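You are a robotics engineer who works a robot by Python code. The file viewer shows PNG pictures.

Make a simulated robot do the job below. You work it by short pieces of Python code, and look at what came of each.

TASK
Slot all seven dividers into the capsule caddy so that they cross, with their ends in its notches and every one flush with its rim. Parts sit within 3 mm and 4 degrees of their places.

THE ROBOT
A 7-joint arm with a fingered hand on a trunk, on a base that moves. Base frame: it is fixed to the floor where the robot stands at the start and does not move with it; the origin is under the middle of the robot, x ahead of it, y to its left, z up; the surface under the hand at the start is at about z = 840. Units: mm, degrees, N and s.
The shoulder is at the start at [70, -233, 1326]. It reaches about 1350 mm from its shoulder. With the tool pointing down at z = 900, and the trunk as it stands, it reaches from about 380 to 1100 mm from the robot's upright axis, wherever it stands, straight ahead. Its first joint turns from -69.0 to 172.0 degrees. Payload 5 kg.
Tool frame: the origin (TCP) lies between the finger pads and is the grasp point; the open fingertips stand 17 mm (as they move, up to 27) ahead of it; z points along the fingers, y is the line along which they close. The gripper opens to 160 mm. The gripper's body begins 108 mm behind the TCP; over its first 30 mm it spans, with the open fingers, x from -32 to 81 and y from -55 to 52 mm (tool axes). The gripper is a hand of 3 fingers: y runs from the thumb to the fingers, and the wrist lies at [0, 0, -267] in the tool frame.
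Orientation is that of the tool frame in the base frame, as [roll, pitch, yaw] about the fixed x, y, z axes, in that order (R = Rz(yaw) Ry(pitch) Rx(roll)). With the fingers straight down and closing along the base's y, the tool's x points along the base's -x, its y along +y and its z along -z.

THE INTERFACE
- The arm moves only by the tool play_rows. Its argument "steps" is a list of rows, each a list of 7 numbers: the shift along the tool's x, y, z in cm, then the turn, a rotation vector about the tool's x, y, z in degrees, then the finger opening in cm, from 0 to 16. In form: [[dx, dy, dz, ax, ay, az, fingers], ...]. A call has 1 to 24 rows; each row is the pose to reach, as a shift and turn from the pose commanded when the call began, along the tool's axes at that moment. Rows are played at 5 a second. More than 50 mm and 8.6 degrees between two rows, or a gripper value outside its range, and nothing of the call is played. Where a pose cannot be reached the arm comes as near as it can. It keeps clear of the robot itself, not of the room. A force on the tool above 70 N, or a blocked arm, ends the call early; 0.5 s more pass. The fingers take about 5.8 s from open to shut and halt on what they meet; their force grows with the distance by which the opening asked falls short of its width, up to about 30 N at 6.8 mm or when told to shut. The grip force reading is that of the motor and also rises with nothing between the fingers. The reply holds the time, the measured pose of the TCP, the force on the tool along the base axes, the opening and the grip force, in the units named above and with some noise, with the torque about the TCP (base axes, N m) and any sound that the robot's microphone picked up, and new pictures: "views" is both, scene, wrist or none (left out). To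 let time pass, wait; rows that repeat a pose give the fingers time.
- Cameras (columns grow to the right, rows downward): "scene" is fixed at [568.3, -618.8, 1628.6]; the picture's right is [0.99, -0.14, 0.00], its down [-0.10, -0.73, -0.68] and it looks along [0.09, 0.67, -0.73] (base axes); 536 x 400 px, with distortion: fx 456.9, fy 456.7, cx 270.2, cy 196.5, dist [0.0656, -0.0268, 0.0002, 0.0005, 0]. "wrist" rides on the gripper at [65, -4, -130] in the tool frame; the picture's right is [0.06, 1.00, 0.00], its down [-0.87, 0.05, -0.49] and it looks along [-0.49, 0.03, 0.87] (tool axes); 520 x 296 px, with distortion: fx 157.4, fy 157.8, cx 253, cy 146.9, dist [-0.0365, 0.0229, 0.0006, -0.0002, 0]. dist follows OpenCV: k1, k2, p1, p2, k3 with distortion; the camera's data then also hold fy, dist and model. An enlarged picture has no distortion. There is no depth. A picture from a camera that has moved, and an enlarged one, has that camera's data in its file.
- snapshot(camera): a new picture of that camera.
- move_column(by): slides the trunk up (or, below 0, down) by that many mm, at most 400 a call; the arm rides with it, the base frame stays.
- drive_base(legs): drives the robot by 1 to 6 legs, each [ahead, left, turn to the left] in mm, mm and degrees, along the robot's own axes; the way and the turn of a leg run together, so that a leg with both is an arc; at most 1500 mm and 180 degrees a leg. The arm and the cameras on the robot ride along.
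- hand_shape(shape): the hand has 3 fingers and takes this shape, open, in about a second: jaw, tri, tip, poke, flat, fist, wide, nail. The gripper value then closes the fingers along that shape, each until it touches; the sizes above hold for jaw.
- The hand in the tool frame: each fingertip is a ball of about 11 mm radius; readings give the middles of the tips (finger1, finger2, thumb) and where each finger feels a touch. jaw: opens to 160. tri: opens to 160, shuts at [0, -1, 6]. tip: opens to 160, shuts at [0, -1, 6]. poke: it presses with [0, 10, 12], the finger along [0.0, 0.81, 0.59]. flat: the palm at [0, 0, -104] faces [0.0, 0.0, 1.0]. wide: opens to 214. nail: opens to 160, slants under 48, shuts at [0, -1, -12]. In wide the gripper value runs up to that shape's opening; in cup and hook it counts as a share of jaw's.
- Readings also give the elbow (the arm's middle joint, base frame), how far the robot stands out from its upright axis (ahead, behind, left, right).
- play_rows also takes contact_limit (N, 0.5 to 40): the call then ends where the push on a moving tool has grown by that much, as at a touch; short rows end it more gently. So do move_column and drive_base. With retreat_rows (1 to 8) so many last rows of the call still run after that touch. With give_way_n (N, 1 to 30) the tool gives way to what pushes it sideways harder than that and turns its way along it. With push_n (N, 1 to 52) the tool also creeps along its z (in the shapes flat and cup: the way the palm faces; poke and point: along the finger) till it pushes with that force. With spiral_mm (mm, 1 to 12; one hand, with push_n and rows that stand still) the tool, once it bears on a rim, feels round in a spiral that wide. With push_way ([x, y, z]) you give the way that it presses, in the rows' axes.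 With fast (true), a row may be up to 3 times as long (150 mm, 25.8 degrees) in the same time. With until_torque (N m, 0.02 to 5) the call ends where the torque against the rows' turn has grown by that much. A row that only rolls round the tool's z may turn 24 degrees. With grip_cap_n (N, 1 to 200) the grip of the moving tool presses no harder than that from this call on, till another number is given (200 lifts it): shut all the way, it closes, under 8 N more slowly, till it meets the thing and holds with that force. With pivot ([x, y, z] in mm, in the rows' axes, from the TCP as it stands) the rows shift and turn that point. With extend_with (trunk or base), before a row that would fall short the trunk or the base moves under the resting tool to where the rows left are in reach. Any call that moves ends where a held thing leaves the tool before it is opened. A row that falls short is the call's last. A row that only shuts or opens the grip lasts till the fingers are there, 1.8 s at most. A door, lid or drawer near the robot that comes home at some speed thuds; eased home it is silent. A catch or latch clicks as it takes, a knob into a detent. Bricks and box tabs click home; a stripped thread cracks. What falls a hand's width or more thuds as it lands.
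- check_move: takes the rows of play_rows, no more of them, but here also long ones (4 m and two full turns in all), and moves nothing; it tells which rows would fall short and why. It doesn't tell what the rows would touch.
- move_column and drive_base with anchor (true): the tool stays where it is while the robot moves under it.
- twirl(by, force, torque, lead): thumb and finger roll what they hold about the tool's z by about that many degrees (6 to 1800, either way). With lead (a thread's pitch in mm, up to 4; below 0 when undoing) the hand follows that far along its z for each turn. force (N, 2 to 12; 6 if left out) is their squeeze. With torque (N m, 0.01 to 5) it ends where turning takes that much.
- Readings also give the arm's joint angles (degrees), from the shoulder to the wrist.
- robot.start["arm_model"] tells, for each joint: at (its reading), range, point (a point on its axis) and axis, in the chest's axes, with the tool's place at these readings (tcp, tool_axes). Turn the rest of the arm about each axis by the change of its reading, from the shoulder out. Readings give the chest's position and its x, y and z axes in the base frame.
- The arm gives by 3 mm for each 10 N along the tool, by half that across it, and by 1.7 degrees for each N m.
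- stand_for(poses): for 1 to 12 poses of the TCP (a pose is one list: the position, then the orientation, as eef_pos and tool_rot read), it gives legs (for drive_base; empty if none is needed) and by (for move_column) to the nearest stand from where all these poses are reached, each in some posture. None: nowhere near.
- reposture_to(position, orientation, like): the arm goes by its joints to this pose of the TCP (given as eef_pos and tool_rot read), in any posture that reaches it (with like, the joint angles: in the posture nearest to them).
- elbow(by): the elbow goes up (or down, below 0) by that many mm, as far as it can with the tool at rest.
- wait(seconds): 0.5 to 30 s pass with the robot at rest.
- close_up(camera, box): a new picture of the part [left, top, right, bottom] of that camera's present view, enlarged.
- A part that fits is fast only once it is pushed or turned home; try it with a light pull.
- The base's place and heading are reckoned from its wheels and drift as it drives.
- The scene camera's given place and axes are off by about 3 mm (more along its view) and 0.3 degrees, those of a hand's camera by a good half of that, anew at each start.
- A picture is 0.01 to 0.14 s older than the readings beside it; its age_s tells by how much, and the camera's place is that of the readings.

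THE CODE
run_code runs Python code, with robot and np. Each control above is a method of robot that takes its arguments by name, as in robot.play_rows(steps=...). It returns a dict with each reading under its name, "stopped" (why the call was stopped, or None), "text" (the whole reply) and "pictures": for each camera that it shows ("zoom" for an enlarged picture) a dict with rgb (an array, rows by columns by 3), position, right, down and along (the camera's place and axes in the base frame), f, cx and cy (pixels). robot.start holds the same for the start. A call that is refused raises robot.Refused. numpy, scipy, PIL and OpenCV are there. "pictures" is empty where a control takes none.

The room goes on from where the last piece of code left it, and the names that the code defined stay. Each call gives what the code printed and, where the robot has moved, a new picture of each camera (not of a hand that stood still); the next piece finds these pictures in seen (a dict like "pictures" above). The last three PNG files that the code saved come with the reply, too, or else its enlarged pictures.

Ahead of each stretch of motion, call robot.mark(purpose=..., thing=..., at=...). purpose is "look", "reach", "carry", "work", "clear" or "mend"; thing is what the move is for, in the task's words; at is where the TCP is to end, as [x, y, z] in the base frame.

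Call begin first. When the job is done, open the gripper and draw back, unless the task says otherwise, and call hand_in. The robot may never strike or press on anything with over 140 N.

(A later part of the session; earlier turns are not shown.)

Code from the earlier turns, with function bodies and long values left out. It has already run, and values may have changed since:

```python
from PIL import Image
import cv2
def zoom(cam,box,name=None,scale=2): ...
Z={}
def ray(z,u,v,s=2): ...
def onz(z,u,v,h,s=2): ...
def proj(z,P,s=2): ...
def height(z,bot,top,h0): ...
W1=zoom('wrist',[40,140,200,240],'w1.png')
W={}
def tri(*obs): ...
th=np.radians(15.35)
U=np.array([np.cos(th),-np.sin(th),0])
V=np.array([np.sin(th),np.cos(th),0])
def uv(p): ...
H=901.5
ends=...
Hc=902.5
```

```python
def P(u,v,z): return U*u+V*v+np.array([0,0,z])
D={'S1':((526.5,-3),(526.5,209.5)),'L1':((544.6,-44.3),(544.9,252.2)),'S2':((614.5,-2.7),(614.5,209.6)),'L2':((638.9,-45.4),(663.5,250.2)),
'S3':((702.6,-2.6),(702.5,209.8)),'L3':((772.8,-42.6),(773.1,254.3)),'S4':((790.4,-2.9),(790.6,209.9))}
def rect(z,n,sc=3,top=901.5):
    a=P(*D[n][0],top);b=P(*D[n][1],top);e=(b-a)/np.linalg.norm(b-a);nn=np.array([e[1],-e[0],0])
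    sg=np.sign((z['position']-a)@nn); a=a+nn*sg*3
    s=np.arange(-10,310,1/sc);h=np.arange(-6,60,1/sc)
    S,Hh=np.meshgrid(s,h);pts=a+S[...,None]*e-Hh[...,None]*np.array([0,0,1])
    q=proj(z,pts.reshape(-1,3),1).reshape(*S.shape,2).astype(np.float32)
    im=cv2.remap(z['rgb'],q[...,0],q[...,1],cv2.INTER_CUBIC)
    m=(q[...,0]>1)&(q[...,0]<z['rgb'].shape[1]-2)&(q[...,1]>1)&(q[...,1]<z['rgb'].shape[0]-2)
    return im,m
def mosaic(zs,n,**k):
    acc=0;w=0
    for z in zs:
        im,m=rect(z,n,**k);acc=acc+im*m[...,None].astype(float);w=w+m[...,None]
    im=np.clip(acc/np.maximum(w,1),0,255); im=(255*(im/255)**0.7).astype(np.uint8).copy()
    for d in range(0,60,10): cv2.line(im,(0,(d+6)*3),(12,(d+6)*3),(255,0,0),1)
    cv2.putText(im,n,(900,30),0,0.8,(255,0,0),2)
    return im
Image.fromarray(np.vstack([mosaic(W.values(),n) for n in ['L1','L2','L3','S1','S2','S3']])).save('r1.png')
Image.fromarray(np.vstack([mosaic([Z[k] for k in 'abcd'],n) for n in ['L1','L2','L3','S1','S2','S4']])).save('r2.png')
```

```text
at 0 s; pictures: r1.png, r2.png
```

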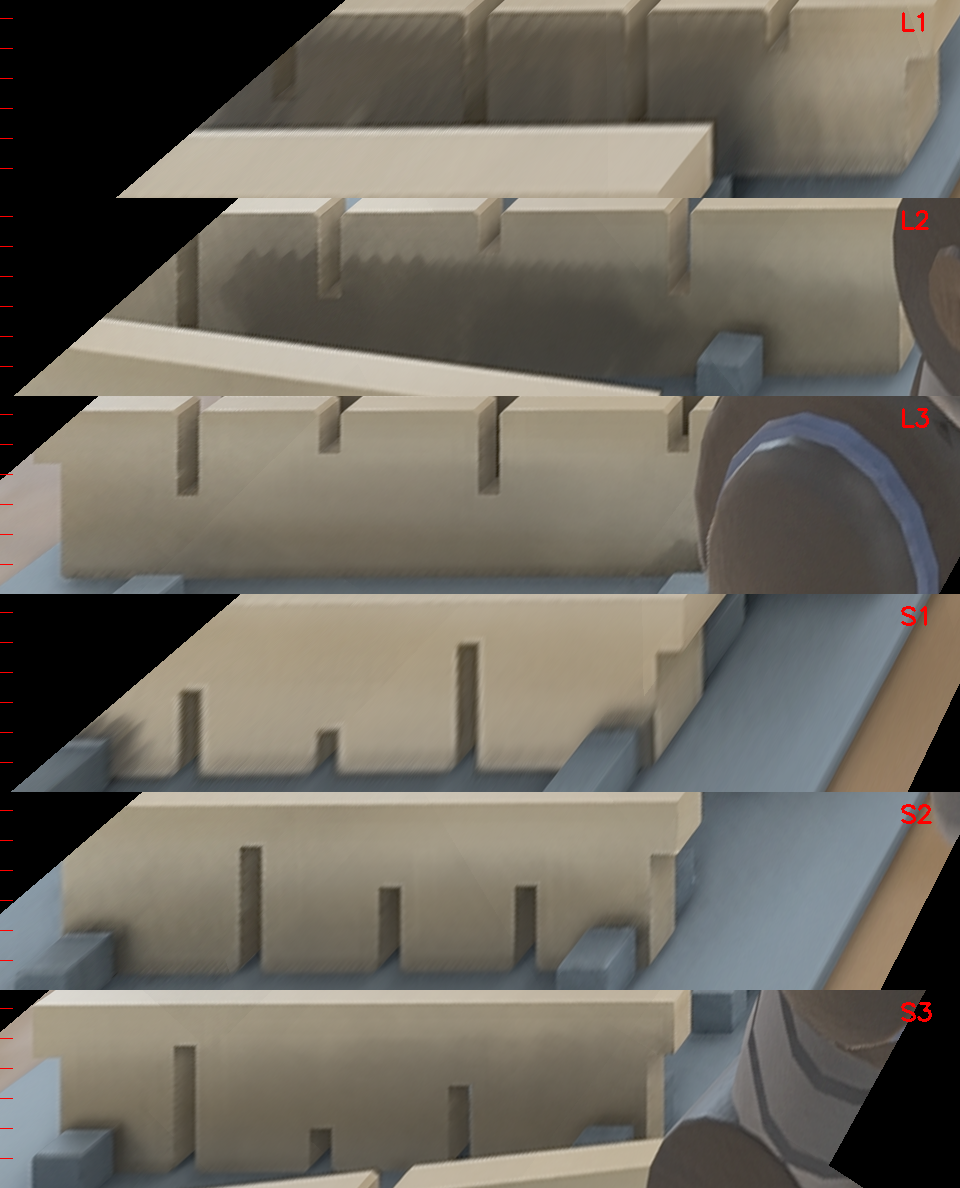

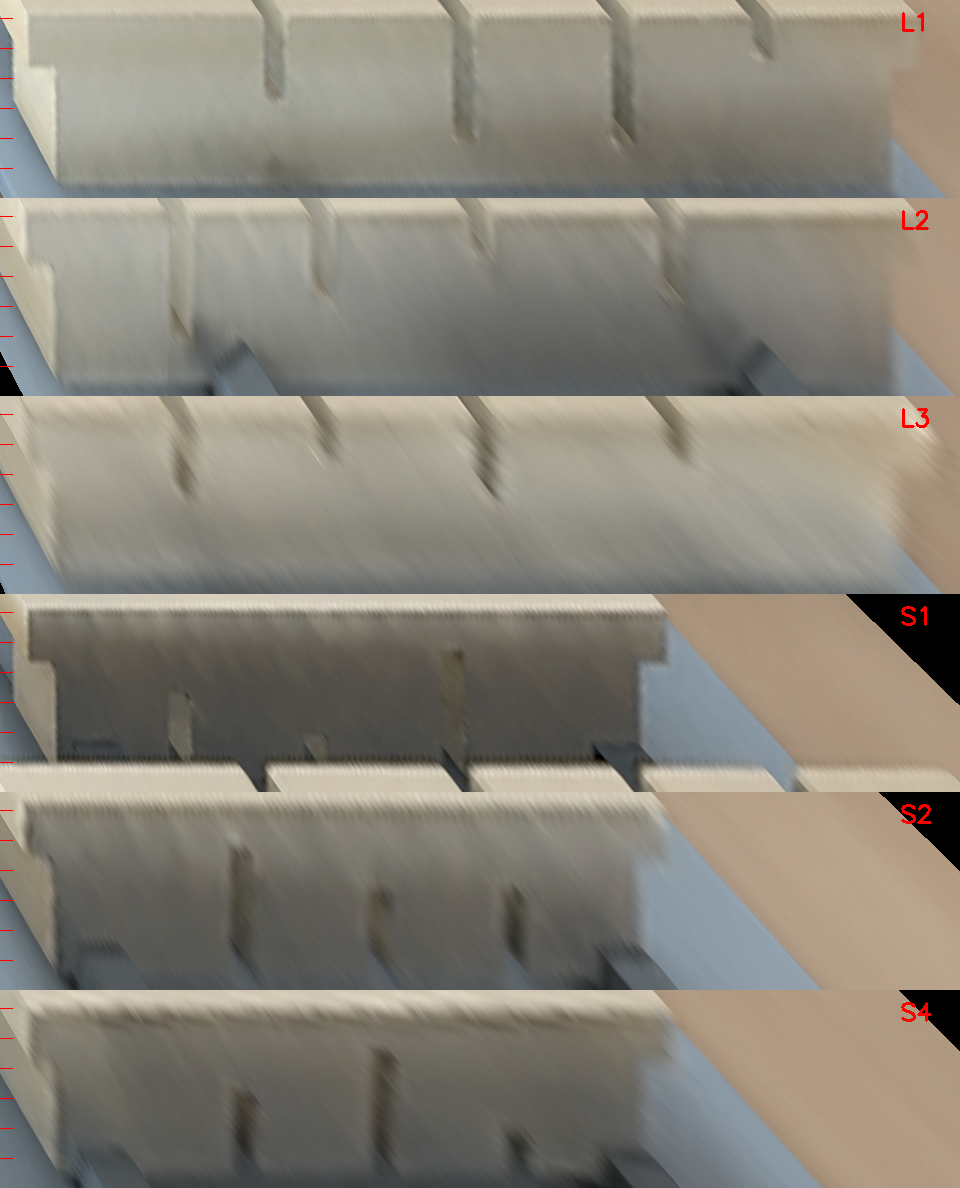

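```python
src=r'''
import numpy as np, cv2
from PIL import Image
from scipy.spatial.transform import Rotation as Rot
from scipy.optimize import least_squares
from scipy.ndimage import map_coordinates, gaussian_filter
def rv(w): return Rot.from_rotvec(np.radians(w)).as_matrix()
def Rz(a): return rv([0,0,a])
def TT(R,p):
    T=np.eye(4);T[:3,:3]=R;T[:3,3]=p;return T
def dT(x): return TT(rv(x[3:6]),x[:3])
def app(T,p): return np.asarray(p,float)@T[:3,:3].T+T[:3,3]
inv=np.linalg.inv
def camT(z):
    M=np.array([z['right'],z['down'],z['along']],float).T
    u,_,vt=np.linalg.svd(M); return TT(u@vt,z['position'])
def pj(z,Tc,Pw):
    c=app(inv(Tc),Pw); x=c[:,0]/c[:,2];y=c[:,1]/c[:,2];fy=z['f']
    if 'dist' in z:
        k1,k2,p1,p2,k3=z['dist']; r2=x*x+y*y; k=1+k1*r2+k2*r2*r2+k3*r2**3
        x,y=x*k+2*p1*x*y+p2*(r2+2*x*x), y*k+p1*(r2+2*y*y)+2*p2*x*y; fy=z['fy']
    return np.c_[x*z['f']+z['cx'],y*fy+z['cy']],c[:,2]
def prism(poly,y0,y1,swap=False):
    E=[];n=len(poly)
    for i in range(n):
        a=poly[i];b=poly[(i+1)%n]
        E+= [[(a[0],y0,a[1]),(b[0],y0,b[1])],[(a[0],y1,a[1]),(b[0],y1,b[1])],[(a[0],y0,a[1]),(a[0],y1,a[1])]]
    E=np.array(E,float)
    return E[...,[1,0,2]] if swap else E
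DEP={'L1':[2,3,3,1],'L2':[2,1,2,3],'L3':[1,2,1,2],'S1':[2,3,1],'S2':[2,2,1],'S3':[1,3,2],'S4':[3,1,2]}
def model(n,g):
    # origin: middle of top; dividers: x along (caddy +v for L, caddy +u for S); caddy: x=u,y=v
    us=[g['u1'],g['u2'],g['u3']];vs=[g['v1'],g['v2'],g['v3'],g['v4']];c=g['c'];B=[]
    if n=='C':
        a=g['A']/2;b=g['B']/2;w=g['wall'];h=g['HC'];s=g['nw']/2;d=g['nd'];E=[]
        for half,other,ns,swap in((a,b,us,False),(b,a,vs,True)):
            for sg in(-1,1):
                e=[]
                for yy,hf in((sg*other,half),(sg*(other-w),half-w)):
                    pl=[(-hf,0)]
                    for q in ns: pl+=[(q-s-c,0),(q-s,-c),(q-s,-d),(q+s,-d),(q+s,-c),(q+s+c,0)]
                    pl+=[(hf,0)]
                    e+=[[(p[0],yy,p[1]),(r[0],yy,r[1])] for p,r in zip(pl[:-1],pl[1:])]
                e+=[[(p[0],sg*other,p[1]),(p[0],sg*(other-w),p[1])] for p in pl[1:-1]]
                e=np.array(e,float);E.append(e[...,[1,0,2]] if swap else e)
                y0,y1=sorted((sg*other,sg*(other-w)));bb=[[(-half,y0,-h),(half,y1,-d)]]
                xs=[-half-s]+ns+[half+s]
                for i,(p,r) in enumerate(zip(xs[:-1],xs[1:])):
                    bb.append([(p+s,y0,-h),(r-s,y1,-c)]);bb.append([(p+s+c*(i>0),y0,-h),(r-s-c*(i<len(ns)),y1,0)])
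                bb=np.array(bb,float);B.append(bb[...,[1,0,2]] if swap else bb)
        cs=[(-a,-b),(a,-b),(a,b),(-a,b)]
        E.append(np.array([[(*cs[i],0),(*cs[i],-h)] for i in range(4)],float))
        B.append(np.array([[(-a,-b,-h),(a,b,-h+6)]]))
        return np.vstack(E),np.vstack(B)
    t=g['t']/2;h=g['h'];s=g['sw']/2;tb=g['tab'];td=g['td']
    L=(g['LL'] if n[0]=='L' else g['LS'])/2
    if n[0]=='L':
        pl=[(-L,0)]
        for q,k in zip(vs,DEP[n]):
            d=k*h/4+0.3; pl+=[(q-s-c,0),(q-s,-c),(q-s,-d),(q+s,-d),(q+s,-c),(q+s+c,0)];B.append([(q-s-1,-t,-h),(q+s+1,t,-d)])
        pl+=[(L,0),(L,-td),(L-tb,-td),(L-tb,-h),(-L+tb,-h),(-L+tb,-td),(-L,-td)]
        xs=[-L+tb-s]+vs+[L-tb+s]
        for p,r in zip(xs[:-1],xs[1:]): B.append([(p+s,-t,-h),(r-s,t,-c)]);B.append([(p+s+c,-t,-h),(r-s-c,t,0)])
        B+=[[(-L,-t,-td),(-L+20,t,0)],[(L-20,-t,-td),(L,t,0)]]
    else:
        pl=[(L-tb,-h),(L-tb,-td),(L,-td),(L,0),(-L,0),(-L,-td),(-L+tb,-td),(-L+tb,-h)]
        for q,k in zip(us,DEP[n]):
            d=k*h/4-0.3; pl+=[(q-s-c,-h),(q-s,-h+c),(q-s,-d),(q+s,-d),(q+s,-h+c),(q+s+c,-h)];B.append([(q-s-1,-t,-d),(q+s+1,t,0)])
        xs=[-L+tb-s]+us+[L-tb+s]
        for p,r in zip(xs[:-1],xs[1:]): B.append([(p+s,-t,-h),(r-s,t,0)])
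        B+=[[(-L,-t,-td),(-L+20,t,0)],[(L-20,-t,-td),(L,t,0)]]
    return prism(pl,-t,t),np.array(B,float)
def hidden(o,Pw,T,B,eps=0.06):
    Ti=inv(T);o=app(Ti,o);p=app(Ti,Pw);d=p-o;d[np.abs(d)<1e-9]=1e-9
    t0=(B[None,:,0]+eps-o)/d[:,None];t1=(B[None,:,1]-eps-o)/d[:,None]
    lo=np.minimum(t0,t1).max(2);hi=np.maximum(t0,t1).min(2)
    return ((lo<hi)&(lo<1)&(hi>0)).any(1)
def hid_sph(o,Pw,S):
    d=Pw-o;L=np.linalg.norm(d,axis=1);d=d/L[:,None];c=S[:,:3]-o;t=d@c.T
    r2=(c*c).sum(1)[None]-t*t
    return ((r2<S[:,3]**2)&(t>0)&(t-np.sqrt(np.maximum(S[:,3]**2-r2,0))<L[:,None])).any(1)
class World:
    pass
def Tcam(w,v):
    T=camT(v['z'])@dT(w.x[v['cam']])
    if v.get('key') in w.x: T=T@dT(w.x[v['key']])
    return T
def Tobj(w,k): return w.T[k]@dT(w.x[k]) if k in w.x else w.T[k]
def nm(k): return k.split('_')[0]
def samples(w,v,k,step=7):
    z=v['z'];Tc=Tcam(w,v);E,_=model(nm(k),w.g);T=Tobj(w,k)
    a,za=pj(z,Tc,app(T,E[:,0]));b,zb=pj(z,Tc,app(T,E[:,1]));ln=np.linalg.norm(b-a,axis=1)
    I=[];F=[]
    for i in range(len(E)):
        if ln[i]<7 or za[i]<10 or zb[i]<10: continue
        m=int(min(max(1,(ln[i]-6)//step),300));f=(3+(np.arange(m)+.5)/m*(ln[i]-6))/ln[i];I+=[i]*m;F+=list(f)
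    I=np.array(I,int);F=np.array(F)
    Pw=app(T,E[I,0]*(1-F[:,None])+E[I,1]*F[:,None]);q,_=pj(z,Tc,Pw);hh,ww=z['rgb'].shape[:2]
    ok=(q[:,0]>5)&(q[:,0]<ww-6)&(q[:,1]>5)&(q[:,1]<hh-6)
    I,F,Pw,q=I[ok],F[ok],Pw[ok],q[ok];ok=np.ones(len(I),bool)
    if len(I):
        for k2 in v['objs']: ok&=~hidden(Tc[:3,3],Pw,Tobj(w,k2),model(nm(k2),w.g)[1])
        if v.get('sph') is not None: ok&=~hid_sph(Tc[:3,3],Pw,v['sph'])
    I,F,q=I[ok],F[ok],q[ok];t=(b-a)[I]/ln[I,None]
    return I,F,q,t
def match(w,v,k,r,thr=2.0):
    I,F,q,t=samples(w,v,k)
    if not len(I): return None
    if 'img' not in v: v['img']=gaussian_filter(v['z']['rgb'].astype(float),(0.6,0.6,0))
    n=np.c_[-t[:,1],t[:,0]];s=np.arange(-r-1,r+1.01,0.5);al=np.array([-2,-1,0,1,2.])
    p=q[:,None,None]+s[None,:,None,None]*n[:,None,None]+al[None,None,:,None]*t[:,None,None]
    pr=np.stack([map_coordinates(v['img'][...,c],[p[...,1],p[...,0]],order=1,mode='nearest').mean(2) for c in range(3)],-1)
    G=np.linalg.norm(pr[:,2:]-pr[:,:-2],axis=2)/1.732;s=s[1:-1]
    pk=(G[:,1:-1]>=G[:,:-2])&(G[:,1:-1]>G[:,2:])
    sc=np.where(pk&(G[:,1:-1]>thr),np.sqrt(G[:,1:-1])*np.exp(-0.5*(s[1:-1]/(0.7*r))**2),0)
    j=sc.argmax(1)+1;ok=sc.max(1)>0;i=np.arange(len(j))
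    den=G[i,j-1]-2*G[i,j]+G[i,j+1];off=s[j]+0.25*(G[i,j-1]-G[i,j+1])/np.where(np.abs(den)<1e-9,-1e-9,den)
    if ok.sum()<1: return None
    return dict(v=v,k=k,I=I[ok],F=F[ok],m=(q+off[:,None]*n)[ok],n=n[ok],wt=np.clip(G[i,j][ok]/8,0.3,1))
def fit(w,views,free,dims={},rs=(8,4,2.5,2),only=None,quiet=False):
    for k in free: w.x.setdefault(k,np.zeros(6))
    ks=list(free);ds=list(dims);g0=dict(w.g)
    sig=np.concatenate([np.array(free[k],float) if len(free[k])==6 else np.repeat(free[k],3) for k in ks]+[[dims[d] for d in ds]])
    def put(x):
        for i,k in enumerate(ks): w.x[k]=x[6*i:6*i+6].copy()
        for i,d in enumerate(ds): w.g[d]=g0[d]+x[6*len(ks)+i]
    x=np.concatenate([w.x[k] for k in ks]+[np.zeros(len(ds))])
    for r in rs:
        M=[m for v in views for k in v.get('use',v['objs']) if (only is None or k in only) for m in [match(w,v,k,r)] if m]
        cache={}
        def res(x):
            put(x);out=[];gk=tuple(x[6*len(ks):]);tc={};to={}
            for m in M:
                ck=(nm(m['k']),gk)
                if ck not in cache: cache[ck]=model(ck[0],w.g)[0]
                E=cache[ck];F=m['F'][:,None]
                if id(m['v']) not in tc: tc[id(m['v'])]=Tcam(w,m['v'])
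                if m['k'] not in to: to[m['k']]=Tobj(w,m['k'])
                q,_=pj(m['v']['z'],tc[id(m['v'])],app(to[m['k']],E[m['I'],0]*(1-F)+E[m['I'],1]*F))
                out.append(((q-m['m'])*m['n']).sum(1))
            return np.concatenate(out)
        wt=np.concatenate([m['wt'] for m in M])
        for it in range(2):
            e0=res(x);J=np.stack([(res(x+1e-3*np.eye(len(x))[i])-e0)/1e-3 for i in range(len(x))],1);dx=np.zeros(len(x))
            for jt in range(12):
                e=e0+J@dx;W_=wt**2/(1+(e/(0.2*r))**2)/0.8**2
                Hs=J.T@(J*W_[:,None])+np.diag(1/sig**2);dx=-np.linalg.solve(Hs,J.T@(W_*e0)+x/sig**2)
            x=x+dx
        e=res(x)
    sd=np.sqrt(np.diag(inv(Hs)))
    if not quiet:
        print('n',len(e),'med',np.median(np.abs(e)).round(2),'in',(np.abs(e)<0.7).mean().round(2))
        for i,k in enumerate(ks): print(' ',k,np.round(w.x[k],2).tolist(),'sd',np.round(sd[6*i:6*i+6],2).tolist())
        if ds: print({d:round(w.g[d],2) for d in ds})
    for k in ks:
        if k in w.T: w.T[k]=Tobj(w,k);w.x[k]=np.zeros(6)
def draw(w,v,s=2,name=None):
    im=cv2.resize(v['z']['rgb'],None,fx=s,fy=s,interpolation=cv2.INTER_CUBIC);im=(255*(im/255.)**0.75).astype(np.uint8)
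    for k in v['objs']:
        I,F,q,t=samples(w,v,k,step=4)
        for p in q: cv2.circle(im,tuple(int(round(c)) for c in ((p+.5)*s-.5)*16),12,(0,255,0) if nm(k)=='C' else (255,0,0),-1,cv2.LINE_AA,4)
    if name: Image.fromarray(im).save(name)
    return im
'''
open('vis.py','w').write(src); exec(src)
np.set_printoptions(precision=2,suppress=True)
w=World(); w.x={'scene':np.zeros(6),'wrist':np.zeros(6)}; w.T={}
w.g=dict(A=214.6,B=299,wall=9,HC=62,nw=7.2,nd=17,c=1.8,u1=909.7-965.5,u2=954.7-965.5,u3=1000.8-965.5,v1=162.3-228.5,v2=225.2-228.5,v3=278.3-228.5,v4=325.4-228.5,t=6,h=55,sw=7.2,tab=9,td=17,LL=297,LS=212.6)
w.T['C']=TT(Rz(-15.45),P(965.5,228.5,902.5))
flip={'L1':0,'L2':1,'L3':1,'S1':0,'S2':1,'S3':0,'S4':1}
for n in D:
    a=P(*D[n][0],901.5);b=P(*D[n][1],901.5);e=b-a
    w.T[n]=TT(Rz(np.degrees(np.arctan2(e[1],e[0]))+180*flip[n]),(a+b)/2)
ALL=['C']+list(D)
def sview(box,objs,sph=None): return dict(z=robot.close_up(camera='scene',box=[int(b) for b in box])['pictures']['zoom'],cam='scene',objs=list(objs),sph=sph)
V0=[]
for (x0,y0) in [(368,148),(415,152),(368,195),(420,195),(368,232),(420,232)]: V0.append(sview([x0,y0,x0+89,y0+66],ALL))
for x0 in (192,270):
    for y0 in (178,222,265): V0.append(sview([x0,y0,x0+89,y0+66],ALL))
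import time;t0=time.time()
free={k:[3,3,0.01 if k=='C' else 1,1.0,0.02,1] for k in ALL}; free['C']=[3,3,0.01,0.02,0.02,1]; free['scene']=[0.01,0.3]
fit(w,V0,free,dims={d:1 for d in w.g},rs=(5,3,2));print(time.time()-t0)
draw(w,V0[0],name='o1.png');draw(w,V0[5],name='o2.png');draw(w,V0[8],name='o3.png');
```

```text
n 4263 med 0.13 in 0.94
  C [-0.15, -1.16, 0.0, 0.0, -0.0, -0.13] sd [1.12, 0.84, 0.01, 0.02, 0.02, 0.1]
  S1 [0.96, 0.69, -0.05, 0.03, -0.0, -0.22] sd [0.89, 0.94, 0.79, 0.1, 0.02, 0.1]
  L1 [1.09, 0.85, -0.54, -0.0, 0.0, -0.19] sd [0.82, 0.93, 0.63, 0.07, 0.02, 0.1]
  S2 [-0.6, -0.66, -0.16, -0.07, -0.0, -0.25] sd [0.86, 0.92, 0.83, 0.07, 0.02, 0.1]
  L2 [0.1, -0.54, 0.34, -0.0, 0.0, -0.22] sd [0.78, 0.91, 0.63, 0.06, 0.02, 0.1]
  S3 [-0.15, 0.61, 0.18, 0.02, 0.0, -0.24] sd [0.87, 0.91, 0.86, 0.05, 0.02, 0.1]
  L3 [0.1, -0.41, 0.12, -0.08, -0.0, -0.16] sd [0.77, 0.92, 0.67, 0.05, 0.02, 0.1]
  S4 [0.42, -0.47, 0.15, -0.07, 0.0, -0.19] sd [0.83, 0.92, 0.84, 0.06, 0.02, 0.1]
  scene [0.0, 0.0, -0.0, 0.02, -0.0, 0.21] sd [0.01, 0.01, 0.01, 0.03, 0.06, 0.08]
{'A': np.float64(214.37), 'B': np.float64(298.57), 'wall': np.float64(8.92), 'HC': np.float64(62.0), 'nw': np.float64(7.24), 'nd': np.float64(18.09), 'c': np.float64(1.54), 'u1': np.float64(-56.14), 'u2': np.float64(-11.02), 'u3': np.float64(35.13), 'v1': np.float64(-66.01), 'v2': np.float64(-2.93), 'v3': np.float64(50.15), 'v4': np.float64(97.25), 't': np.float64(5.97), 'h': np.float64(55.9), 'sw': np.float64(7.2), 'tab': np.float64(9.07), 'td': np.float64(17.6), 'LL': np.float64(297.07), 'LS': np.float64(212.85)}
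1.5927202701568604
at 0 s; pictures: o1.png, o2.png, o3.png
```

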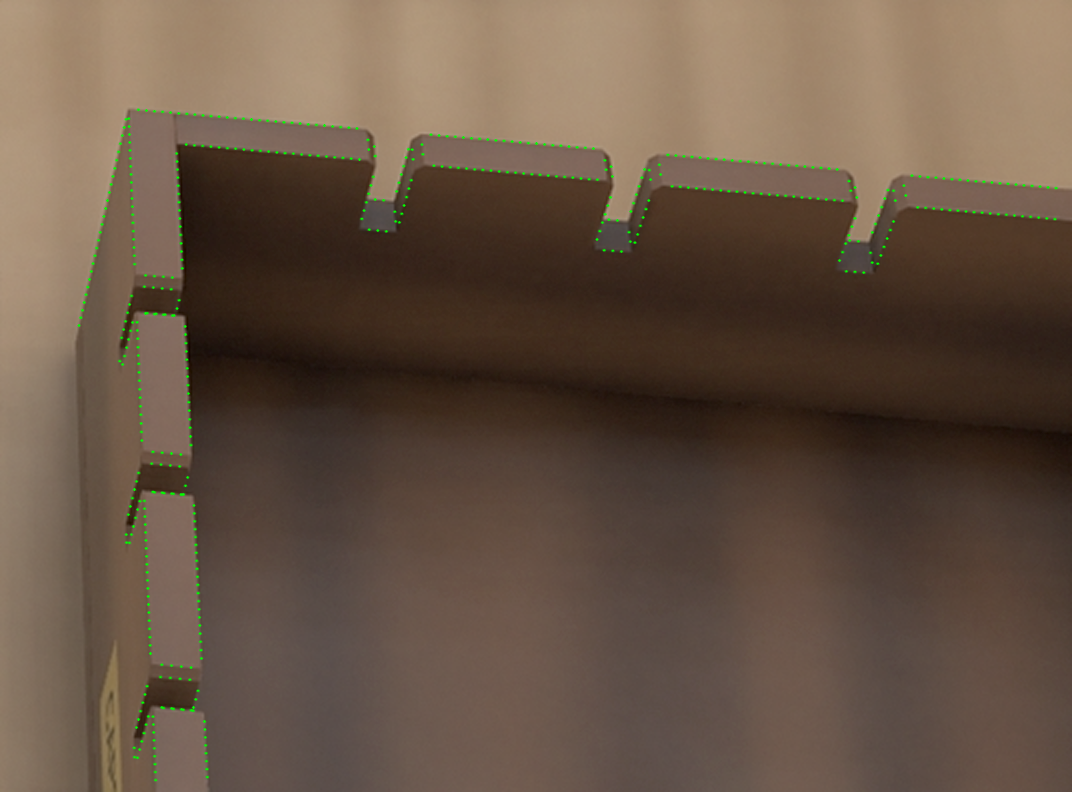

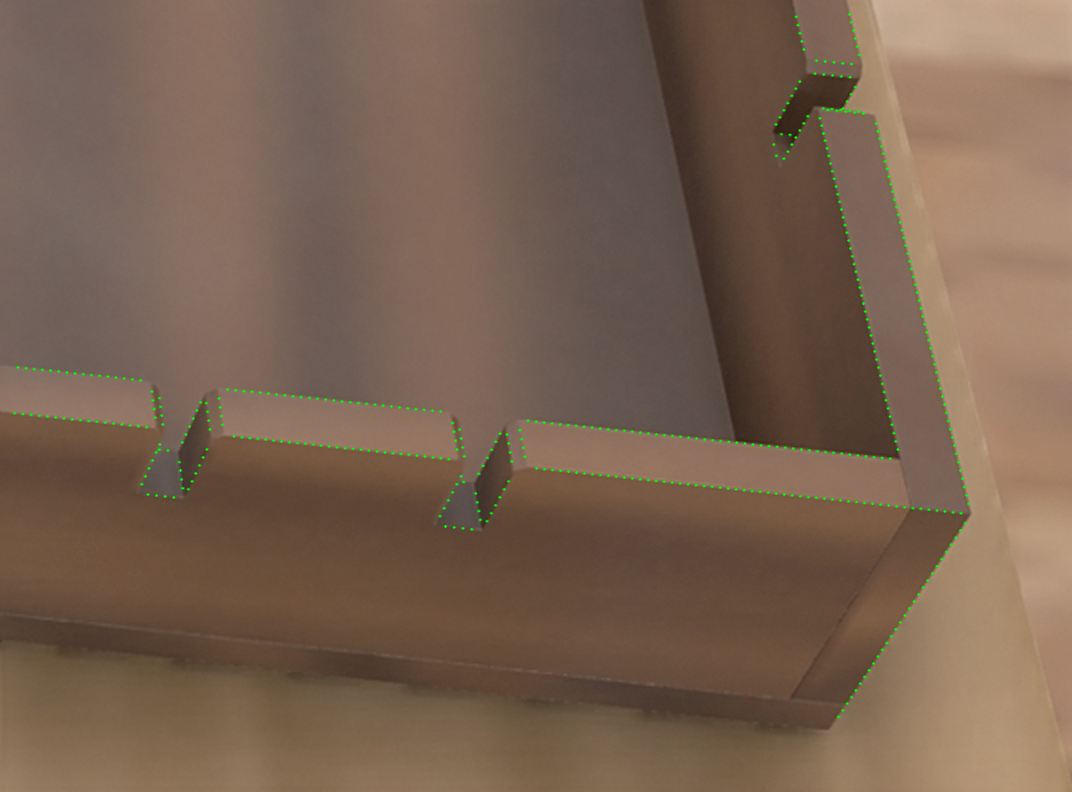

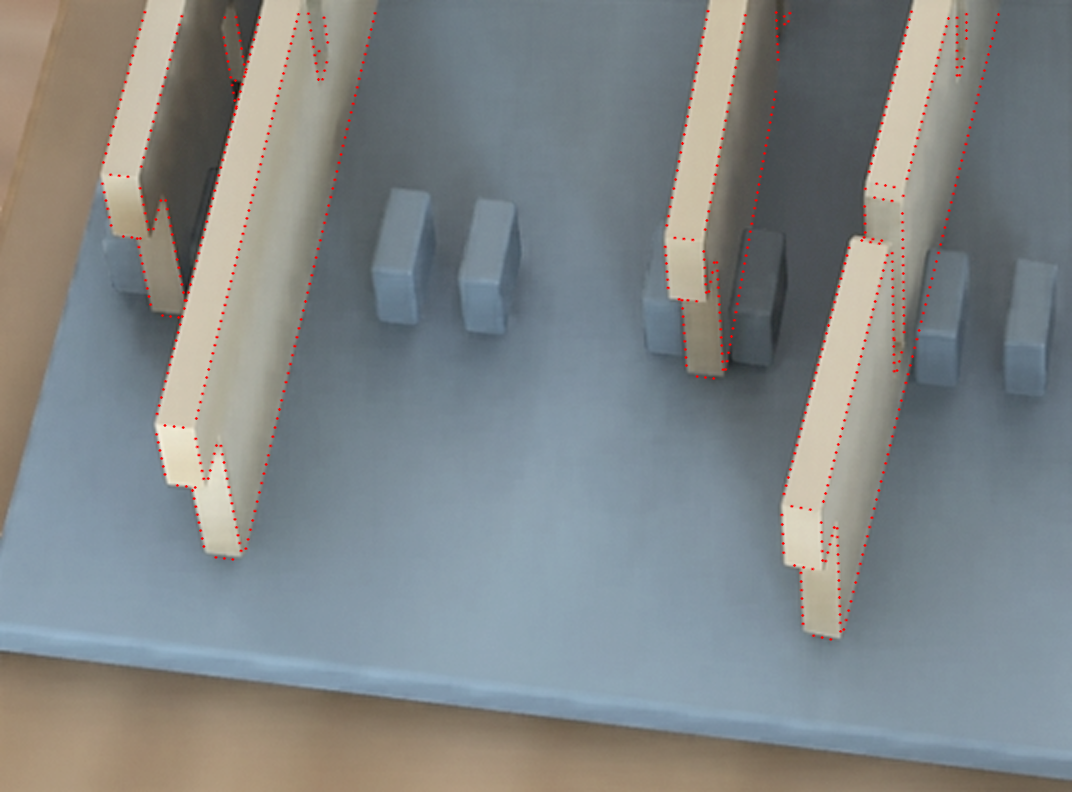

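```python
def Tread(r): return TT(Rot.from_euler('xyz',r['tool_rot'],degrees=True).as_matrix(),r['eef_pos'])
last=robot.start
T0=Tread(last); MOUNT=inv(T0)@camT(robot.start['pictures']['wrist']); print(MOUNT.round(4).tolist())
def Rdown(h): return Rz(h)@np.diag([1.,-1,-1])
def row(Tc,T,g):
    d=inv(Tc)@T; return [*(d[:3,3]/10),*np.degrees(Rot.from_matrix(d[:3,:3]).as_rotvec()),g/10]
AM=robot.start['arm_model']
def fk(q):
    T=np.eye(4);pts=[]
    for a,p,ax,qq in zip(AM['at'],AM['point'],AM['axis'],q):
        R=rv(np.array(ax)/np.linalg.norm(ax)*(qq-a));p=np.array(p);pts.append(app(T,p));T=T@TT(R,p-R@p)
    return T@TT(np.array(AM['tool_axes']).T,AM['tcp']),pts
def chest(r): return TT(np.array(r['chest axes']).T,r['chest position'])
RG=np.array(AM['range'])
def ik(T,q0,r):
    Tg=inv(chest(r))@T
    def f(q):
        d=inv(Tg)@fk(q)[0];return np.r_[d[:3,3],5*np.degrees(Rot.from_matrix(d[:3,:3]).as_rotvec()),0.02*(q-q0)]
    s=least_squares(f,np.clip(q0,RG[:,0]+.01,RG[:,1]-.01),bounds=(RG[:,0],RG[:,1]));return s.x,np.linalg.norm(s.fun[:6])
q0=np.array(last['joint angles'])
for nme,p in [('L1',P(545,228,900)),('L2',P(654,135,900)),('L3',P(773,-20,900)),('S1',P(526,100,900)),('c mid',P(909,200,900)),('c far',P(1001,352,900)),('c far hi',P(1001,352,980))]:
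    q,e=ik(TT(Rdown(180),p),q0,last); print(nme,p,q.round(0),round(e,1),app(chest(last),fk(q)[1][3]).round(0))
for hs in ([150,110,74.5],[210,254.5]):
  for p in (P(545,228,900),P(654,135,900),P(1001,352,900)):
    rows=[row(T0,TT(Rdown(h),T0[:3,3]+(p-T0[:3,3])*(i+1)/len(hs)),30) for i,h in enumerate(hs)]
    print(hs[-1],p,robot.check_move(steps=[[float(a) for a in r] for r in rows])['text'])
```

```text
[[0.0617, -0.8692, -0.4906, 66.4264], [0.9981, 0.0534, 0.031, -3.8263], [-0.0008, -0.4916, 0.8708, -129.6778], [0.0, 0.0, 0.0, 1.0]]
L1 [585.91  75.6  900.  ] [  96.   14. -106.  115.  -74.   -1.  100.] 0.0 [ 623. -333. 1375.]
L2 [666.41 -42.94 900.  ] [  98.   26. -109.  112.  -73.    1.   85.] 0.0 [ 590. -444. 1382.]
L3 [ 740.13 -223.91  900.  ] [ 100.   40. -113.  105.  -72.    3.   64.] 0.0 [ 520. -566. 1389.]
S1 [533.71 -42.81 900.  ] [  97.   26. -107.  128.  -75.   -4.  101.] 0.0 [ 588. -449. 1373.]
c mid [929.52 -47.76 900.  ] [  99.   12. -117.   68.  -69.   17.   57.] 0.0 [ 623. -321. 1390.]
c far [1058.47   74.46  900.  ] [  92.  -16. -147.   21.  -60.   52.   52.] 10.9 [ 606.  -59. 1310.]
c far hi [1058.47   74.46  980.  ] [  97.  -16. -147.   23.  -64.   56.   50.] 9.5 [ 605.  -61. 1362.]
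74.5 [585.91  75.6  900.  ] would fall short: row 3 (row 3: joint 5, 7 at its end (1 is at the shoulder); short by 106.0 mm and 34.0 degrees; another posture of the arm reaches the last pose; with extend_with the robot looks for a place from which the rows are in reach)
fingertips at the last pose, as now bent (base frame): [[676.0, 66.0, 894.0], [667.0, 37.0, 894.0], [496.0, 100.0, 896.0]]
74.5 [666.41 -42.94 900.  ] would fall short: row 3 (row 3: joint 5, 7 at its end (1 is at the shoulder); short by 86.0 mm and 22.0 degrees; another posture of the arm reaches the last pose; with extend_with the robot looks for a place from which the rows are in reach)
fingertips at the last pose, as now bent (base frame): [[756.0, -53.0, 894.0], [748.0, -82.0, 894.0], [577.0, -18.0, 896.0]]
74.5 [1058.47   74.46  900.  ] would fall short: row 3 (row 3: joint 3 at its end (1 is at the shoulder); short by 24.0 mm and 5.0 degrees; another posture of the arm reaches the last pose; with extend_with the robot looks for a place from which the rows are in reach)
fingertips at the last pose, as now bent (base frame): [[1148.0, 65.0, 895.0], [1140.0, 36.0, 895.0], [969.0, 99.0, 897.0]]
254.5 [585.91  75.6  900.  ] every row is in reach
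fingertips at the last pose, as now bent (base frame): [[494.0, 85.0, 894.0], [502.0, 114.0, 894.0], [673.0, 51.0, 896.0]]
254.5 [666.41 -42.94 900.  ] every row is in reach
fingertips at the last pose, as now bent (base frame): [[574.0, -33.0, 894.0], [582.0, -5.0, 894.0], [754.0, -68.0, 896.0]]
254.5 [1058.47   74.46  900.  ] would fall short: row 2 (row 2: joint 3 at its end (1 is at the shoulder); short by 27.0 mm and 4.0 degrees; another posture of the arm reaches the last pose; with extend_with the robot looks for a place from which the rows are in reach)
fingertips at the last pose, as now bent (base frame): [[967.0, 84.0, 895.0], [975.0, 113.0, 895.0], [1146.0, 50.0, 897.0]]
at 0 s; pictures: scene, wrist
```

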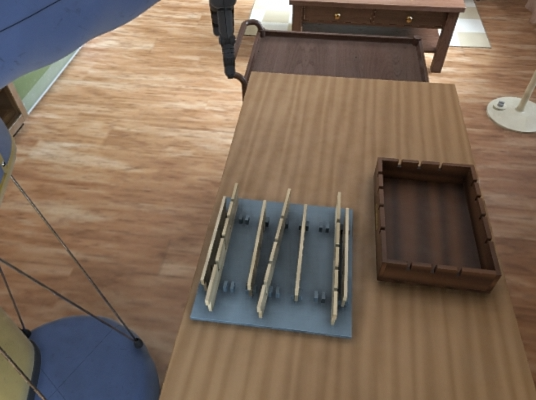

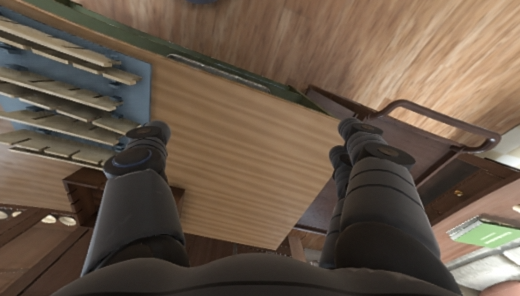

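```python
def ikm(T,q0,Tch):
    Tg=inv(Tch)@T;mid=RG.mean(1);hw=(RG[:,1]-RG[:,0])/2
    def f(q):
        d=inv(Tg)@fk(q)[0];return np.r_[d[:3,3],5*np.degrees(Rot.from_matrix(d[:3,:3]).as_rotvec()),1.0*((q-mid)/hw)**3]
    s=least_squares(f,np.clip(q0,RG[:,0]+.01,RG[:,1]-.01),bounds=(RG[:,0],RG[:,1]),max_nfev=60);return s.x,np.linalg.norm(s.fun[:6])
keys=[('L1',P(545,228,900)),('L3',P(773,-20,900)),('S1',P(526,100,980)),('c mid',P(909,200,900)),('c far',P(1001,352,900)),('c far hi',P(1001,352,980))]
for b in [(0,0,0),(120,100,0),(150,220,0),(150,220,120),(150,220,-120)]:
    Tch=TT(np.eye(3),b)@chest(last);print(b)
    for nme,p in keys:
        q,e=ikm(TT(Rdown(164.5),p),np.array([45,15,-30,80,-20,60,20.]),Tch); print('  ',nme,q.round(0),round(e,1),app(Tch,fk(q)[1][3]).round(0))
def pose6(T): return [float(a) for a in (*T[:3,3],*Rot.from_matrix(T[:3,:3]).as_euler('xyz',degrees=True))]
print(robot.stand_for(poses=[pose6(TT(Rdown(74.5),p)) for _,p in keys]))
S0=robot.start['pictures']['scene']
print(onz(S0,160,392,250,1),onz(S0,160,392,150,1),uv(onz(S0,160,398,840,1)),uv(onz(S0,251,72,840,1)))
```

```text
(0, 0, 0)
   L1 [ 105.   10. -117.  116.  -62.    4.  118.] 0.0 [ 613. -302. 1458.]
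   L3 [ 105.   38. -121.  106.  -66.    6.   81.] 0.0 [ 523. -552. 1428.]
   S1 [ 115.   23. -118.  131.  -62.    6.  120.] 0.0 [ 558. -424. 1532.]
   c mid [  99.   12. -118.   68.  -69.   17.   73.] 0.0 [ 623. -320. 1393.]
   c far [  92.  -16. -147.   21.  -60.   52.   67.] 10.9 [ 606.  -59. 1310.]
   c far hi [  97.  -16. -147.   23.  -64.   56.   65.] 9.5 [ 605.  -61. 1362.]
(120, 100, 0)
   L1 [ 107.   18. -119.  136.  -62.   -5.  128.] 0.0 [ 718. -275. 1463.]
   L3 [ 107.   54. -122.  121.  -70.   -1.   80.] 0.0 [ 538. -568. 1410.]
   S1 [ 135.   16. -147.  144.  -33.    5.  121.] 32.8 [ 598. -265. 1691.]
   c mid [ 103.   28. -119.   94.  -66.   10.   81.] 0.0 [ 694. -367. 1422.]
   c far [  98.   10. -118.   65.  -69.   19.   73.] 0.0 [ 747. -194. 1390.]
   c far hi [ 107.    9. -124.   68.  -67.   27.   76.] 0.0 [ 733. -187. 1465.]
(150, 220, 0)
   L1 [ 113.   29. -131.  144.  -56.  -10.  120.] 0.3 [ 696. -259. 1500.]
   L3 [ 107.   68. -120.  121.  -74.   -2.   66.] 0.0 [ 459. -521. 1378.]
   S1 [ 133.   43. -147.  144.  -52.    8.  101.] 62.1 [ 555. -381. 1589.]
   c mid [ 105.   39. -121.  100.  -67.    8.   74.] 0.0 [ 666. -344. 1422.]
   c far [ 101.   21. -120.   76.  -67.   16.   71.] 0.1 [ 750. -187. 1408.]
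   c far hi [ 109.   21. -124.   79.  -67.   22.   73.] 0.0 [ 736. -182. 1476.]
(150, 220, 120)
   L1 [  90.   34. -123.  136.  -66.  -23.  113.] 0.0 [ 705. -299. 1428.]
   L3 [  87.   67. -111.  115.  -69.  -11.   62.] 0.0 [ 473. -516. 1417.]
   S1 [ 114.   43. -147.  144.  -50.  -15.  101.] 28.4 [ 623. -378. 1593.]
   c mid [  92.   39. -116.   94.  -65.   -0.   70.] 0.0 [ 679. -341. 1442.]
   c far [  87.   22. -109.   69.  -70.    4.   64.] 0.0 [ 754. -188. 1404.]
   c far hi [  97.   22. -117.   75.  -68.   12.   69.] 0.0 [ 754. -189. 1489.]
(150, 220, -120)
   L1 [ 141.   17. -147.  144.  -33.   10.  120.] 22.0 [ 584. -161. 1609.]
   L3 [ 126.   66. -129.  123.  -79.    9.   68.] 0.0 [ 437. -516. 1336.]
   S1 [ 152.   43. -147.  144.  -53.   28.  101.] 67.5 [ 451. -378. 1566.]
   c mid [ 117.   38. -125.  102.  -68.   17.   76.] 0.0 [ 640. -337. 1396.]
   c far [ 112.   20. -126.   79.  -67.   25.   73.] 0.0 [ 727. -177. 1388.]
   c far hi [ 119.   19. -128.   79.  -67.   32.   73.] 0.0 [ 706. -166. 1446.]
{'stopped': None, 'text': 'legs: [[150.0, -75.0, 0.0]]\nby: -100.0', 'legs': [[150.0, -75.0, 0.0]], 'by': -100.0, 'pictures': {}}
[318.52 -80.29 250.  ] [300.4  -41.23 150.  ] [ 495.37 -196.31  840.  ] [489.11 795.83 840.  ]
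at 0 s; pictures: scene, wrist
```

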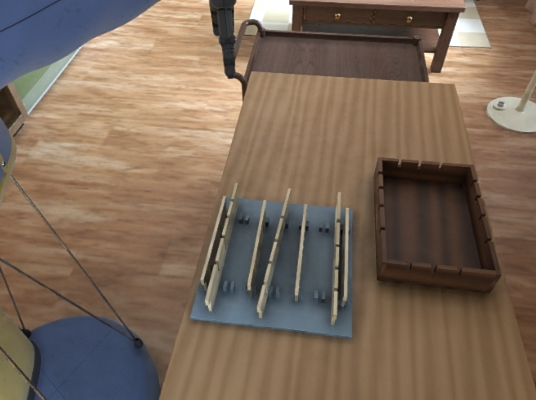

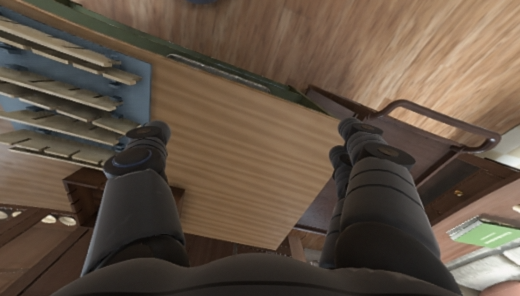

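```python
for b in [(0,0,0),(100,0,0),(100,0,200),(100,120,200)]:
  Tch=TT(np.eye(3),b)@chest(last)
  for seed in ([20,15,-10,90,-10,-90,20.],[20,15,-10,90,-10,90,20.]):
    print(b,seed)
    for nme,p in keys:
        q,e=ikm(TT(Rdown(164.5),p),np.array(seed),Tch); print('  ',nme,q.round(0),round(e,1),app(Tch,fk(q)[1][3]).round(0))
```

```text
(0, 0, 0) [20, 15, -10, 90, -10, -90, 20.0]
   L1 [   8.   -5.  -31.  124.   -0. -115.  -44.] 104.2 [ 178. -169.  777.]
   L3 [  17.   -0.   -1.  115.   -0. -115.  -74.] 94.2 [ 268. -230.  798.]
   S1 [  -1.   -0.  -22.  141.   -1. -115.  -52.] 151.3 [  99. -217.  763.]
   c mid [  41.   -8.   -9.   77.    0. -115.  -62.] 29.1 [ 464. -148.  932.]
   c far [ 66. -14.  -1.  30. -36. -99. -26.] 0.0 [ 583.  -94. 1139.]
   c far hi [  65.  -16.  -10.   41.   10. -107.  -66.] 0.0 [ 575.  -75. 1133.]
(0, 0, 0) [20, 15, -10, 90, -10, 90, 20.0]
   L1 [ 105.   11. -117.  116.  -62.    4.  118.] 0.0 [ 614. -303. 1456.]
   L3 [ 105.   38. -121.  106.  -66.    6.   81.] 0.0 [ 523. -552. 1427.]
   S1 [ 115.   23. -118.  131.  -62.    6.  120.] 0.0 [ 558. -424. 1532.]
   c mid [  99.   12. -118.   68.  -68.   18.   73.] 0.0 [ 623. -320. 1394.]
   c far [  92.  -16. -147.   21.  -60.   52.   67.] 10.9 [ 606.  -59. 1310.]
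   c far hi [  97.  -16. -147.   23.  -64.   56.   65.] 9.5 [ 605.  -61. 1362.]
(100, 0, 0) [20, 15, -10, 90, -10, -90, 20.0]
   L1 [  -0.    0.  -37.  134.   -0. -115.  -38.] 110.2 [ 199. -212.  764.]
   L3 [   6.   -0.   -1.  128.   -0. -115.  -74.] 107.2 [ 262. -232.  770.]
   S1 [  58.   32. -107.  144.   84. -115.  -45.] 158.7 [ 584. -498. 1049.]
   c mid [  29.   -7.  -12.   97.    0. -115.  -61.] 67.2 [ 471. -160.  855.]
   c far [  49.  -12.  -21.   64.   21. -115.  -71.] 0.0 [ 608. -105.  995.]
   c far hi [  51.  -15.  -12.   66.    0. -115.  -55.] 31.2 [ 615.  -79. 1015.]
(100, 0, 0) [20, 15, -10, 90, -10, 90, 20.0]
   L1 [ 106.    8. -116.  127.  -62.   -1.  131.] 0.0 [ 715. -276. 1464.]
   L3 [ 106.   42. -121.  120.  -67.    1.   90.] 0.0 [ 596. -588. 1429.]
   S1 [ 116.   20. -117.  143.  -60.    2.  133.] 0.0 [ 662. -392. 1549.]
   c mid [ 102.   18. -119.   88.  -65.   13.   85.] 0.0 [ 706. -376. 1425.]
   c far [  98.   -2. -123.   53.  -67.   26.   74.] 0.0 [ 728. -181. 1383.]
   c far hi [ 105.   -2. -125.   56.  -67.   32.   76.] 0.0 [ 718. -181. 1447.]
(100, 0, 200) [20, 15, -10, 90, -10, -90, 20.0]
   L1 [  -1.    0.  -37.  117.    0. -115.  -38.] 9.4 [ 195. -216.  963.]
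   L3 [   5.   -0.   -1.  112.    0. -115.  -74.] 6.8 [ 253. -232.  969.]
   S1 [ -11.    6.  -27.  136.   -0. -115.  -47.] 47.0 [  94. -273.  969.]
   c mid [  27.   -3.  -20.   82.   20. -109.  -75.] 0.0 [ 453. -195. 1040.]
   c far [ 47. -12.  -8.  44. -46. -93. -15.] 0.0 [ 599. -111. 1181.]
   c far hi [  45.  -13.  -19.   57.   19. -104.  -71.] 0.0 [ 579.  -96. 1163.]
(100, 0, 200) [20, 15, -10, 90, -10, 90, 20.0]
   L1 [  83.    8. -120.  115.  -64.  -18.  119.] 0.0 [ 725. -284. 1443.]
   L3 [  81.   42. -112.  108.  -65.  -15.   80.] 0.0 [ 603. -584. 1442.]
   S1 [  92.   19. -123.  133.  -64.  -20.  124.] 0.0 [ 713. -383. 1525.]
   c mid [  82.   17. -111.   76.  -66.   -2.   75.] 0.0 [ 710. -367. 1437.]
   c far [  76.   -7. -104.   29.  -72.    4.   53.] 0.0 [ 707. -131. 1387.]
   c far hi [  86.   -3. -115.   43.  -70.   15.   65.] 0.0 [ 727. -167. 1470.]
(100, 120, 200) [20, 15, -10, 90, -10, -90, 20.0]
   L1 [  -6.    3.  -24.  124.    0. -115.  -50.] 9.4 [ 142. -127.  963.]
   L3 [   6.    1.   11.  110.    0. -115.  -85.] 5.9 [ 262. -131.  970.]
   S1 [ -17.    3.  -10.  139.   -0. -115.  -63.] 43.1 [  45. -136.  977.]
   c mid [  24.    1.  -11.   86.   16. -110.  -80.] 0.0 [ 436. -117. 1029.]
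   c far [ 39.  -8. -10.  59.   3. -99. -65.] 0.0 [ 552.  -33. 1119.]
   c far hi [  42.   -6.  -15.   65.   18. -107.  -77.] 0.0 [ 569.  -42. 1134.]
(100, 120, 200) [20, 15, -10, 90, -10, 90, 20.0]
   L1 [  81.   23. -118.  121.  -67.  -23.  111.] 0.0 [ 690. -306. 1423.]
   L3 [  78.   53. -108.  107.  -65.  -14.   67.] 0.0 [ 524. -543. 1441.]
   S1 [  90.   37. -122.  137.  -67.  -23.  111.] 0.0 [ 639. -425. 1501.]
   c mid [  80.   28. -106.   79.  -68.   -5.   67.] 0.0 [ 673. -346. 1424.]
   c far [  80.    6. -109.   45.  -68.    6.   57.] 0.0 [ 721. -140. 1412.]
   c far hi [  88.    8. -116.   54.  -67.   13.   65.] 0.0 [ 731. -159. 1490.]
at 0 s; pictures: none, as the robot has not moved
```

```python
def margin(q): return np.minimum(q-RG[:,0],RG[:,1]-q)
K2=[('L1far',P(545,228,900),74.5),('L1farhi',P(545,228,975),74.5),('L1near',P(545,-20,900),74.5),('L1nearhi',P(545,-20,975),74.5),
('cL1far',P(955,352,975),74.5),('cL1near',P(955,104,975),74.5),('cL3far',P(1001,352,900),74.5),('cL2',P(909,200,975),74.5),('S1',P(526,104,975),254.5),('cS4',P(965,325,900),344.5)]
t0=time.time()
for b in [(50,150,100),(50,300,100),(100,300,100),(100,450,100),(150,450,100),(50,300,0),(100,450,200)]:
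    Tch=TT(np.eye(3),b)@chest(last);print(b)
    for nme,p,h in K2:
        q,e=ikm(TT(Rdown(h),p),np.array([95,25,-110,90,-70,0,np.clip(80-(h-164.5),-170,165)]),Tch); print('  ',nme,q.round(0),round(e,1),margin(q).min().round(0),app(Tch,fk(q)[1][3]).round(0))
print(time.time()-t0)
```

```text
(50, 150, 100)
   L1far [ 62.  40. -80. 120. -84. -18. 172.] 75.9 0.0 [ 525. -417. 1220.]
   L1farhi [ 72.  42. -82. 123. -84.  -8. 172.] 94.6 0.0 [ 544. -428. 1289.]
   L1near [ 62.  64. -83. 133. -84. -20. 172.] 9.3 0.0 [ 372. -571. 1299.]
   L1nearhi [ 75.  67. -87. 137. -84. -11. 172.] 23.7 0.0 [ 367. -586. 1360.]
   cL1far [  94.   11. -114.   59.  -72.   16.  155.] 0.0 12.0 [ 678. -156. 1451.]
   cL1near [  97.   34. -116.   77.  -70.   11.  149.] 0.0 14.0 [ 604. -368. 1472.]
   cL3far [  86.    5. -112.   39.  -72.   15.  143.] 0.0 12.0 [ 681.  -97. 1373.]
   cL2 [  97.   28. -115.   81.  -70.   10.  159.] 0.0 13.0 [ 629. -320. 1474.]
   S1 [ 104.   41. -123.  138.  -66.  -10.   18.] 0.0 6.0 [ 559. -426. 1511.]
   cS4 [  91.   11. -121.   57.  -64.   17. -115.] 0.0 20.0 [ 679. -157. 1420.]
(50, 300, 100)
   L1far [ 66.  53. -84. 125. -84. -18. 172.] 29.4 0.0 [ 458. -359. 1277.]
   L1farhi [ 76.  55. -86. 129. -84.  -8. 172.] 44.9 0.0 [ 461. -374. 1341.]
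   L1near [  79.   79. -102.  128.  -73.  -16.  153.] 0.0 11.0 [ 263. -477. 1389.]
   L1nearhi [  95.   80. -110.  132.  -79.   -9.  156.] 0.0 5.0 [ 251. -481. 1424.]
   cL1far [  95.   22. -116.   63.  -71.   15.  148.] 0.0 13.0 [ 653. -112. 1459.]
   cL1near [  98.   42. -118.   72.  -70.   12.  136.] 0.0 14.0 [ 561. -282. 1466.]
   cL3far [  87.   16. -113.   45.  -71.   14.  137.] 0.0 13.0 [ 668.  -57. 1383.]
   cL2 [  98.   38. -117.   80.  -70.   10.  147.] 0.0 14.0 [ 581. -255. 1473.]
   S1 [ 103.   63. -121.  137.  -72.  -10.   -4.] 0.0 7.0 [ 401. -419. 1470.]
   cS4 [  92.   22. -121.   60.  -64.   16. -123.] 0.0 20.0 [ 655. -110. 1425.]
(100, 300, 100)
   L1far [ 60.  56. -79. 131. -84. -20. 172.] 41.0 0.0 [ 471. -380. 1260.]
   L1farhi [ 70.  59. -82. 134. -84. -10. 172.] 57.7 0.0 [ 475. -396. 1323.]
   L1near [ 70.  83. -95. 133. -73. -18. 153.] 0.0 11.0 [ 272. -486. 1386.]
   L1nearhi [  85.   85. -100.  138.  -80.  -11.  157.] 0.0 4.0 [ 258. -489. 1411.]
   cL1far [  97.   27. -115.   74.  -70.   12.  154.] 0.0 14.0 [ 686. -155. 1469.]
   cL1near [  99.   47. -117.   81.  -70.    9.  140.] 0.0 14.0 [ 578. -319. 1471.]
   cL3far [  89.   23. -112.   60.  -70.   10.  145.] 0.0 14.0 [ 702. -118. 1398.]
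   cL2 [  99.   42. -117.   89.  -70.    7.  152.] 0.0 14.0 [ 605. -288. 1477.]
   S1 [ 103.   65. -122.  142.  -73.  -13.   -1.] 0.0 2.0 [ 431. -431. 1464.]
   cS4 [  93.   27. -120.   71.  -64.   11. -118.] 0.0 20.0 [ 688. -156. 1435.]
(100, 450, 100)
   L1far [  87.   68. -113.  131.  -71.  -17.  166.] 0.0 6.0 [ 416. -289. 1399.]
   L1farhi [ 102.   68. -119.  135.  -74.  -10.  170.] 0.0 2.0 [ 410. -292. 1457.]
   L1near [ 23.  95. -50. 122. -64. -10. 132.] 0.0 20.0 [ 186. -345. 1451.]
   L1nearhi [ 39.  98. -58. 125. -72.  -6. 134.] 0.0 12.0 [ 160. -344. 1471.]
   cL1far [  97.   36. -117.   72.  -70.   12.  143.] 0.0 14.0 [ 644.  -85. 1468.]
   cL1near [  98.   52. -118.   71.  -71.   12.  125.] 0.0 13.0 [ 542. -205. 1460.]
   cL3far [  89.   31. -113.   57.  -69.   11.  134.] 0.0 15.0 [ 670.  -42. 1399.]
   cL2 [  99.   51. -117.   82.  -71.    8.  137.] 0.0 13.0 [ 551. -196. 1469.]
   S1 [ 81.  86. -95. 134. -80. -10. -27.] 0.0 4.0 [ 245. -341. 1410.]
   cS4 [  93.   35. -120.   68.  -64.   13. -129.] 0.0 20.0 [ 648.  -82. 1431.]
(150, 450, 100)
   L1far [  85.   71. -113.  136.  -72.  -20.  168.] 0.0 4.0 [ 438. -302. 1393.]
   L1farhi [ 78.  73. -92. 141. -84. -12. 172.] 1.5 0.0 [ 412. -311. 1383.]
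   L1near [ 36.  99. -68. 126. -60. -12. 131.] 0.0 18.0 [ 200. -344. 1476.]
   L1nearhi [ 37. 104. -61. 130. -65.  -6. 134.] 0.0 14.0 [ 176. -337. 1516.]
   cL1far [  98.   41. -117.   82.  -70.    9.  147.] 0.0 14.0 [ 667. -123. 1474.]
   cL1near [  99.   58. -118.   80.  -72.    8.  128.] 0.0 12.0 [ 549. -239. 1462.]
   cL3far [  90.   37. -112.   69.  -69.    7.  140.] 0.0 15.0 [ 692.  -90. 1408.]
   cL2 [ 100.   55. -117.   90.  -71.    6.  140.] 0.0 13.0 [ 565. -226. 1469.]
   S1 [ -3.  92. -15. 139. -77. -11. -27.] 0.0 5.0 [ 258. -345. 1438.]
   cS4 [  94.   40. -119.   78.  -65.    8. -126.] 0.0 19.0 [ 670. -122. 1435.]
(50, 300, 0)
   L1far [ 80.  56. -88. 129. -84.  -5. 172.] 49.3 0.0 [ 462. -377. 1264.]
   L1farhi [ 92.  56. -92. 131. -84.   5. 172.] 59.6 0.0 [ 463. -380. 1336.]
   L1near [ 100.   81. -112.  133.  -80.   -7.  157.] 0.0 4.0 [ 248. -482. 1334.]
   L1nearhi [ 124.   80. -127.  136.  -84.    2.  160.] 0.0 0.0 [ 239. -481. 1379.]
   cL1far [ 104.   22. -121.   66.  -71.   22.  150.] 0.0 13.0 [ 643. -110. 1440.]
   cL1near [ 108.   41. -124.   75.  -72.   19.  138.] 0.0 12.0 [ 550. -278. 1442.]
   cL3far [  96.   17. -119.   52.  -72.   21.  142.] 0.0 12.0 [ 665.  -71. 1366.]
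   cL2 [ 108.   38. -122.   83.  -71.   17.  149.] 0.0 13.0 [ 568. -251. 1452.]
   S1 [ 120.   63. -125.  141.  -75.    2.   -1.] 0.0 3.0 [ 378. -419. 1447.]
   cS4 [ 101.   22. -125.   65.  -66.   22. -120.] 0.0 18.0 [ 647. -117. 1404.]
(100, 450, 200)
   L1far [  68.   66. -102.  123.  -67.  -25.  159.] 0.0 13.0 [ 412. -281. 1420.]
   L1farhi [  83.   67. -110.  129.  -70.  -19.  164.] 0.0 8.0 [ 416. -288. 1480.]
   L1near [ 21.  88. -57. 115. -57. -16. 127.] 0.0 27.0 [ 207. -344. 1488.]
   L1nearhi [ 18.  93. -48. 120. -62. -12. 131.] 0.0 22.0 [ 193. -346. 1538.]
   cL1far [  87.   35. -111.   67.  -68.    6.  139.] 0.0 16.0 [ 649.  -77. 1487.]
   cL1near [  86.   51. -110.   65.  -68.    7.  122.] 0.0 16.0 [ 551. -196. 1488.]
   cL3far [  79.   28. -105.   48.  -68.    6.  128.] 0.0 16.0 [ 671.  -17. 1415.]
   cL2 [  87.   50. -110.   77.  -68.    3.  134.] 0.0 16.0 [ 559. -189. 1493.]
   S1 [ 65.  83. -91. 128. -70. -19. -32.] 0.0 14.0 [ 265. -336. 1479.]
   cS4 [  84.   33. -116.   61.  -61.    9. -133.] 0.0 23.0 [ 655.  -62. 1456.]
2.3486244678497314
at 0 s; pictures: none, as the robot has not moved
```

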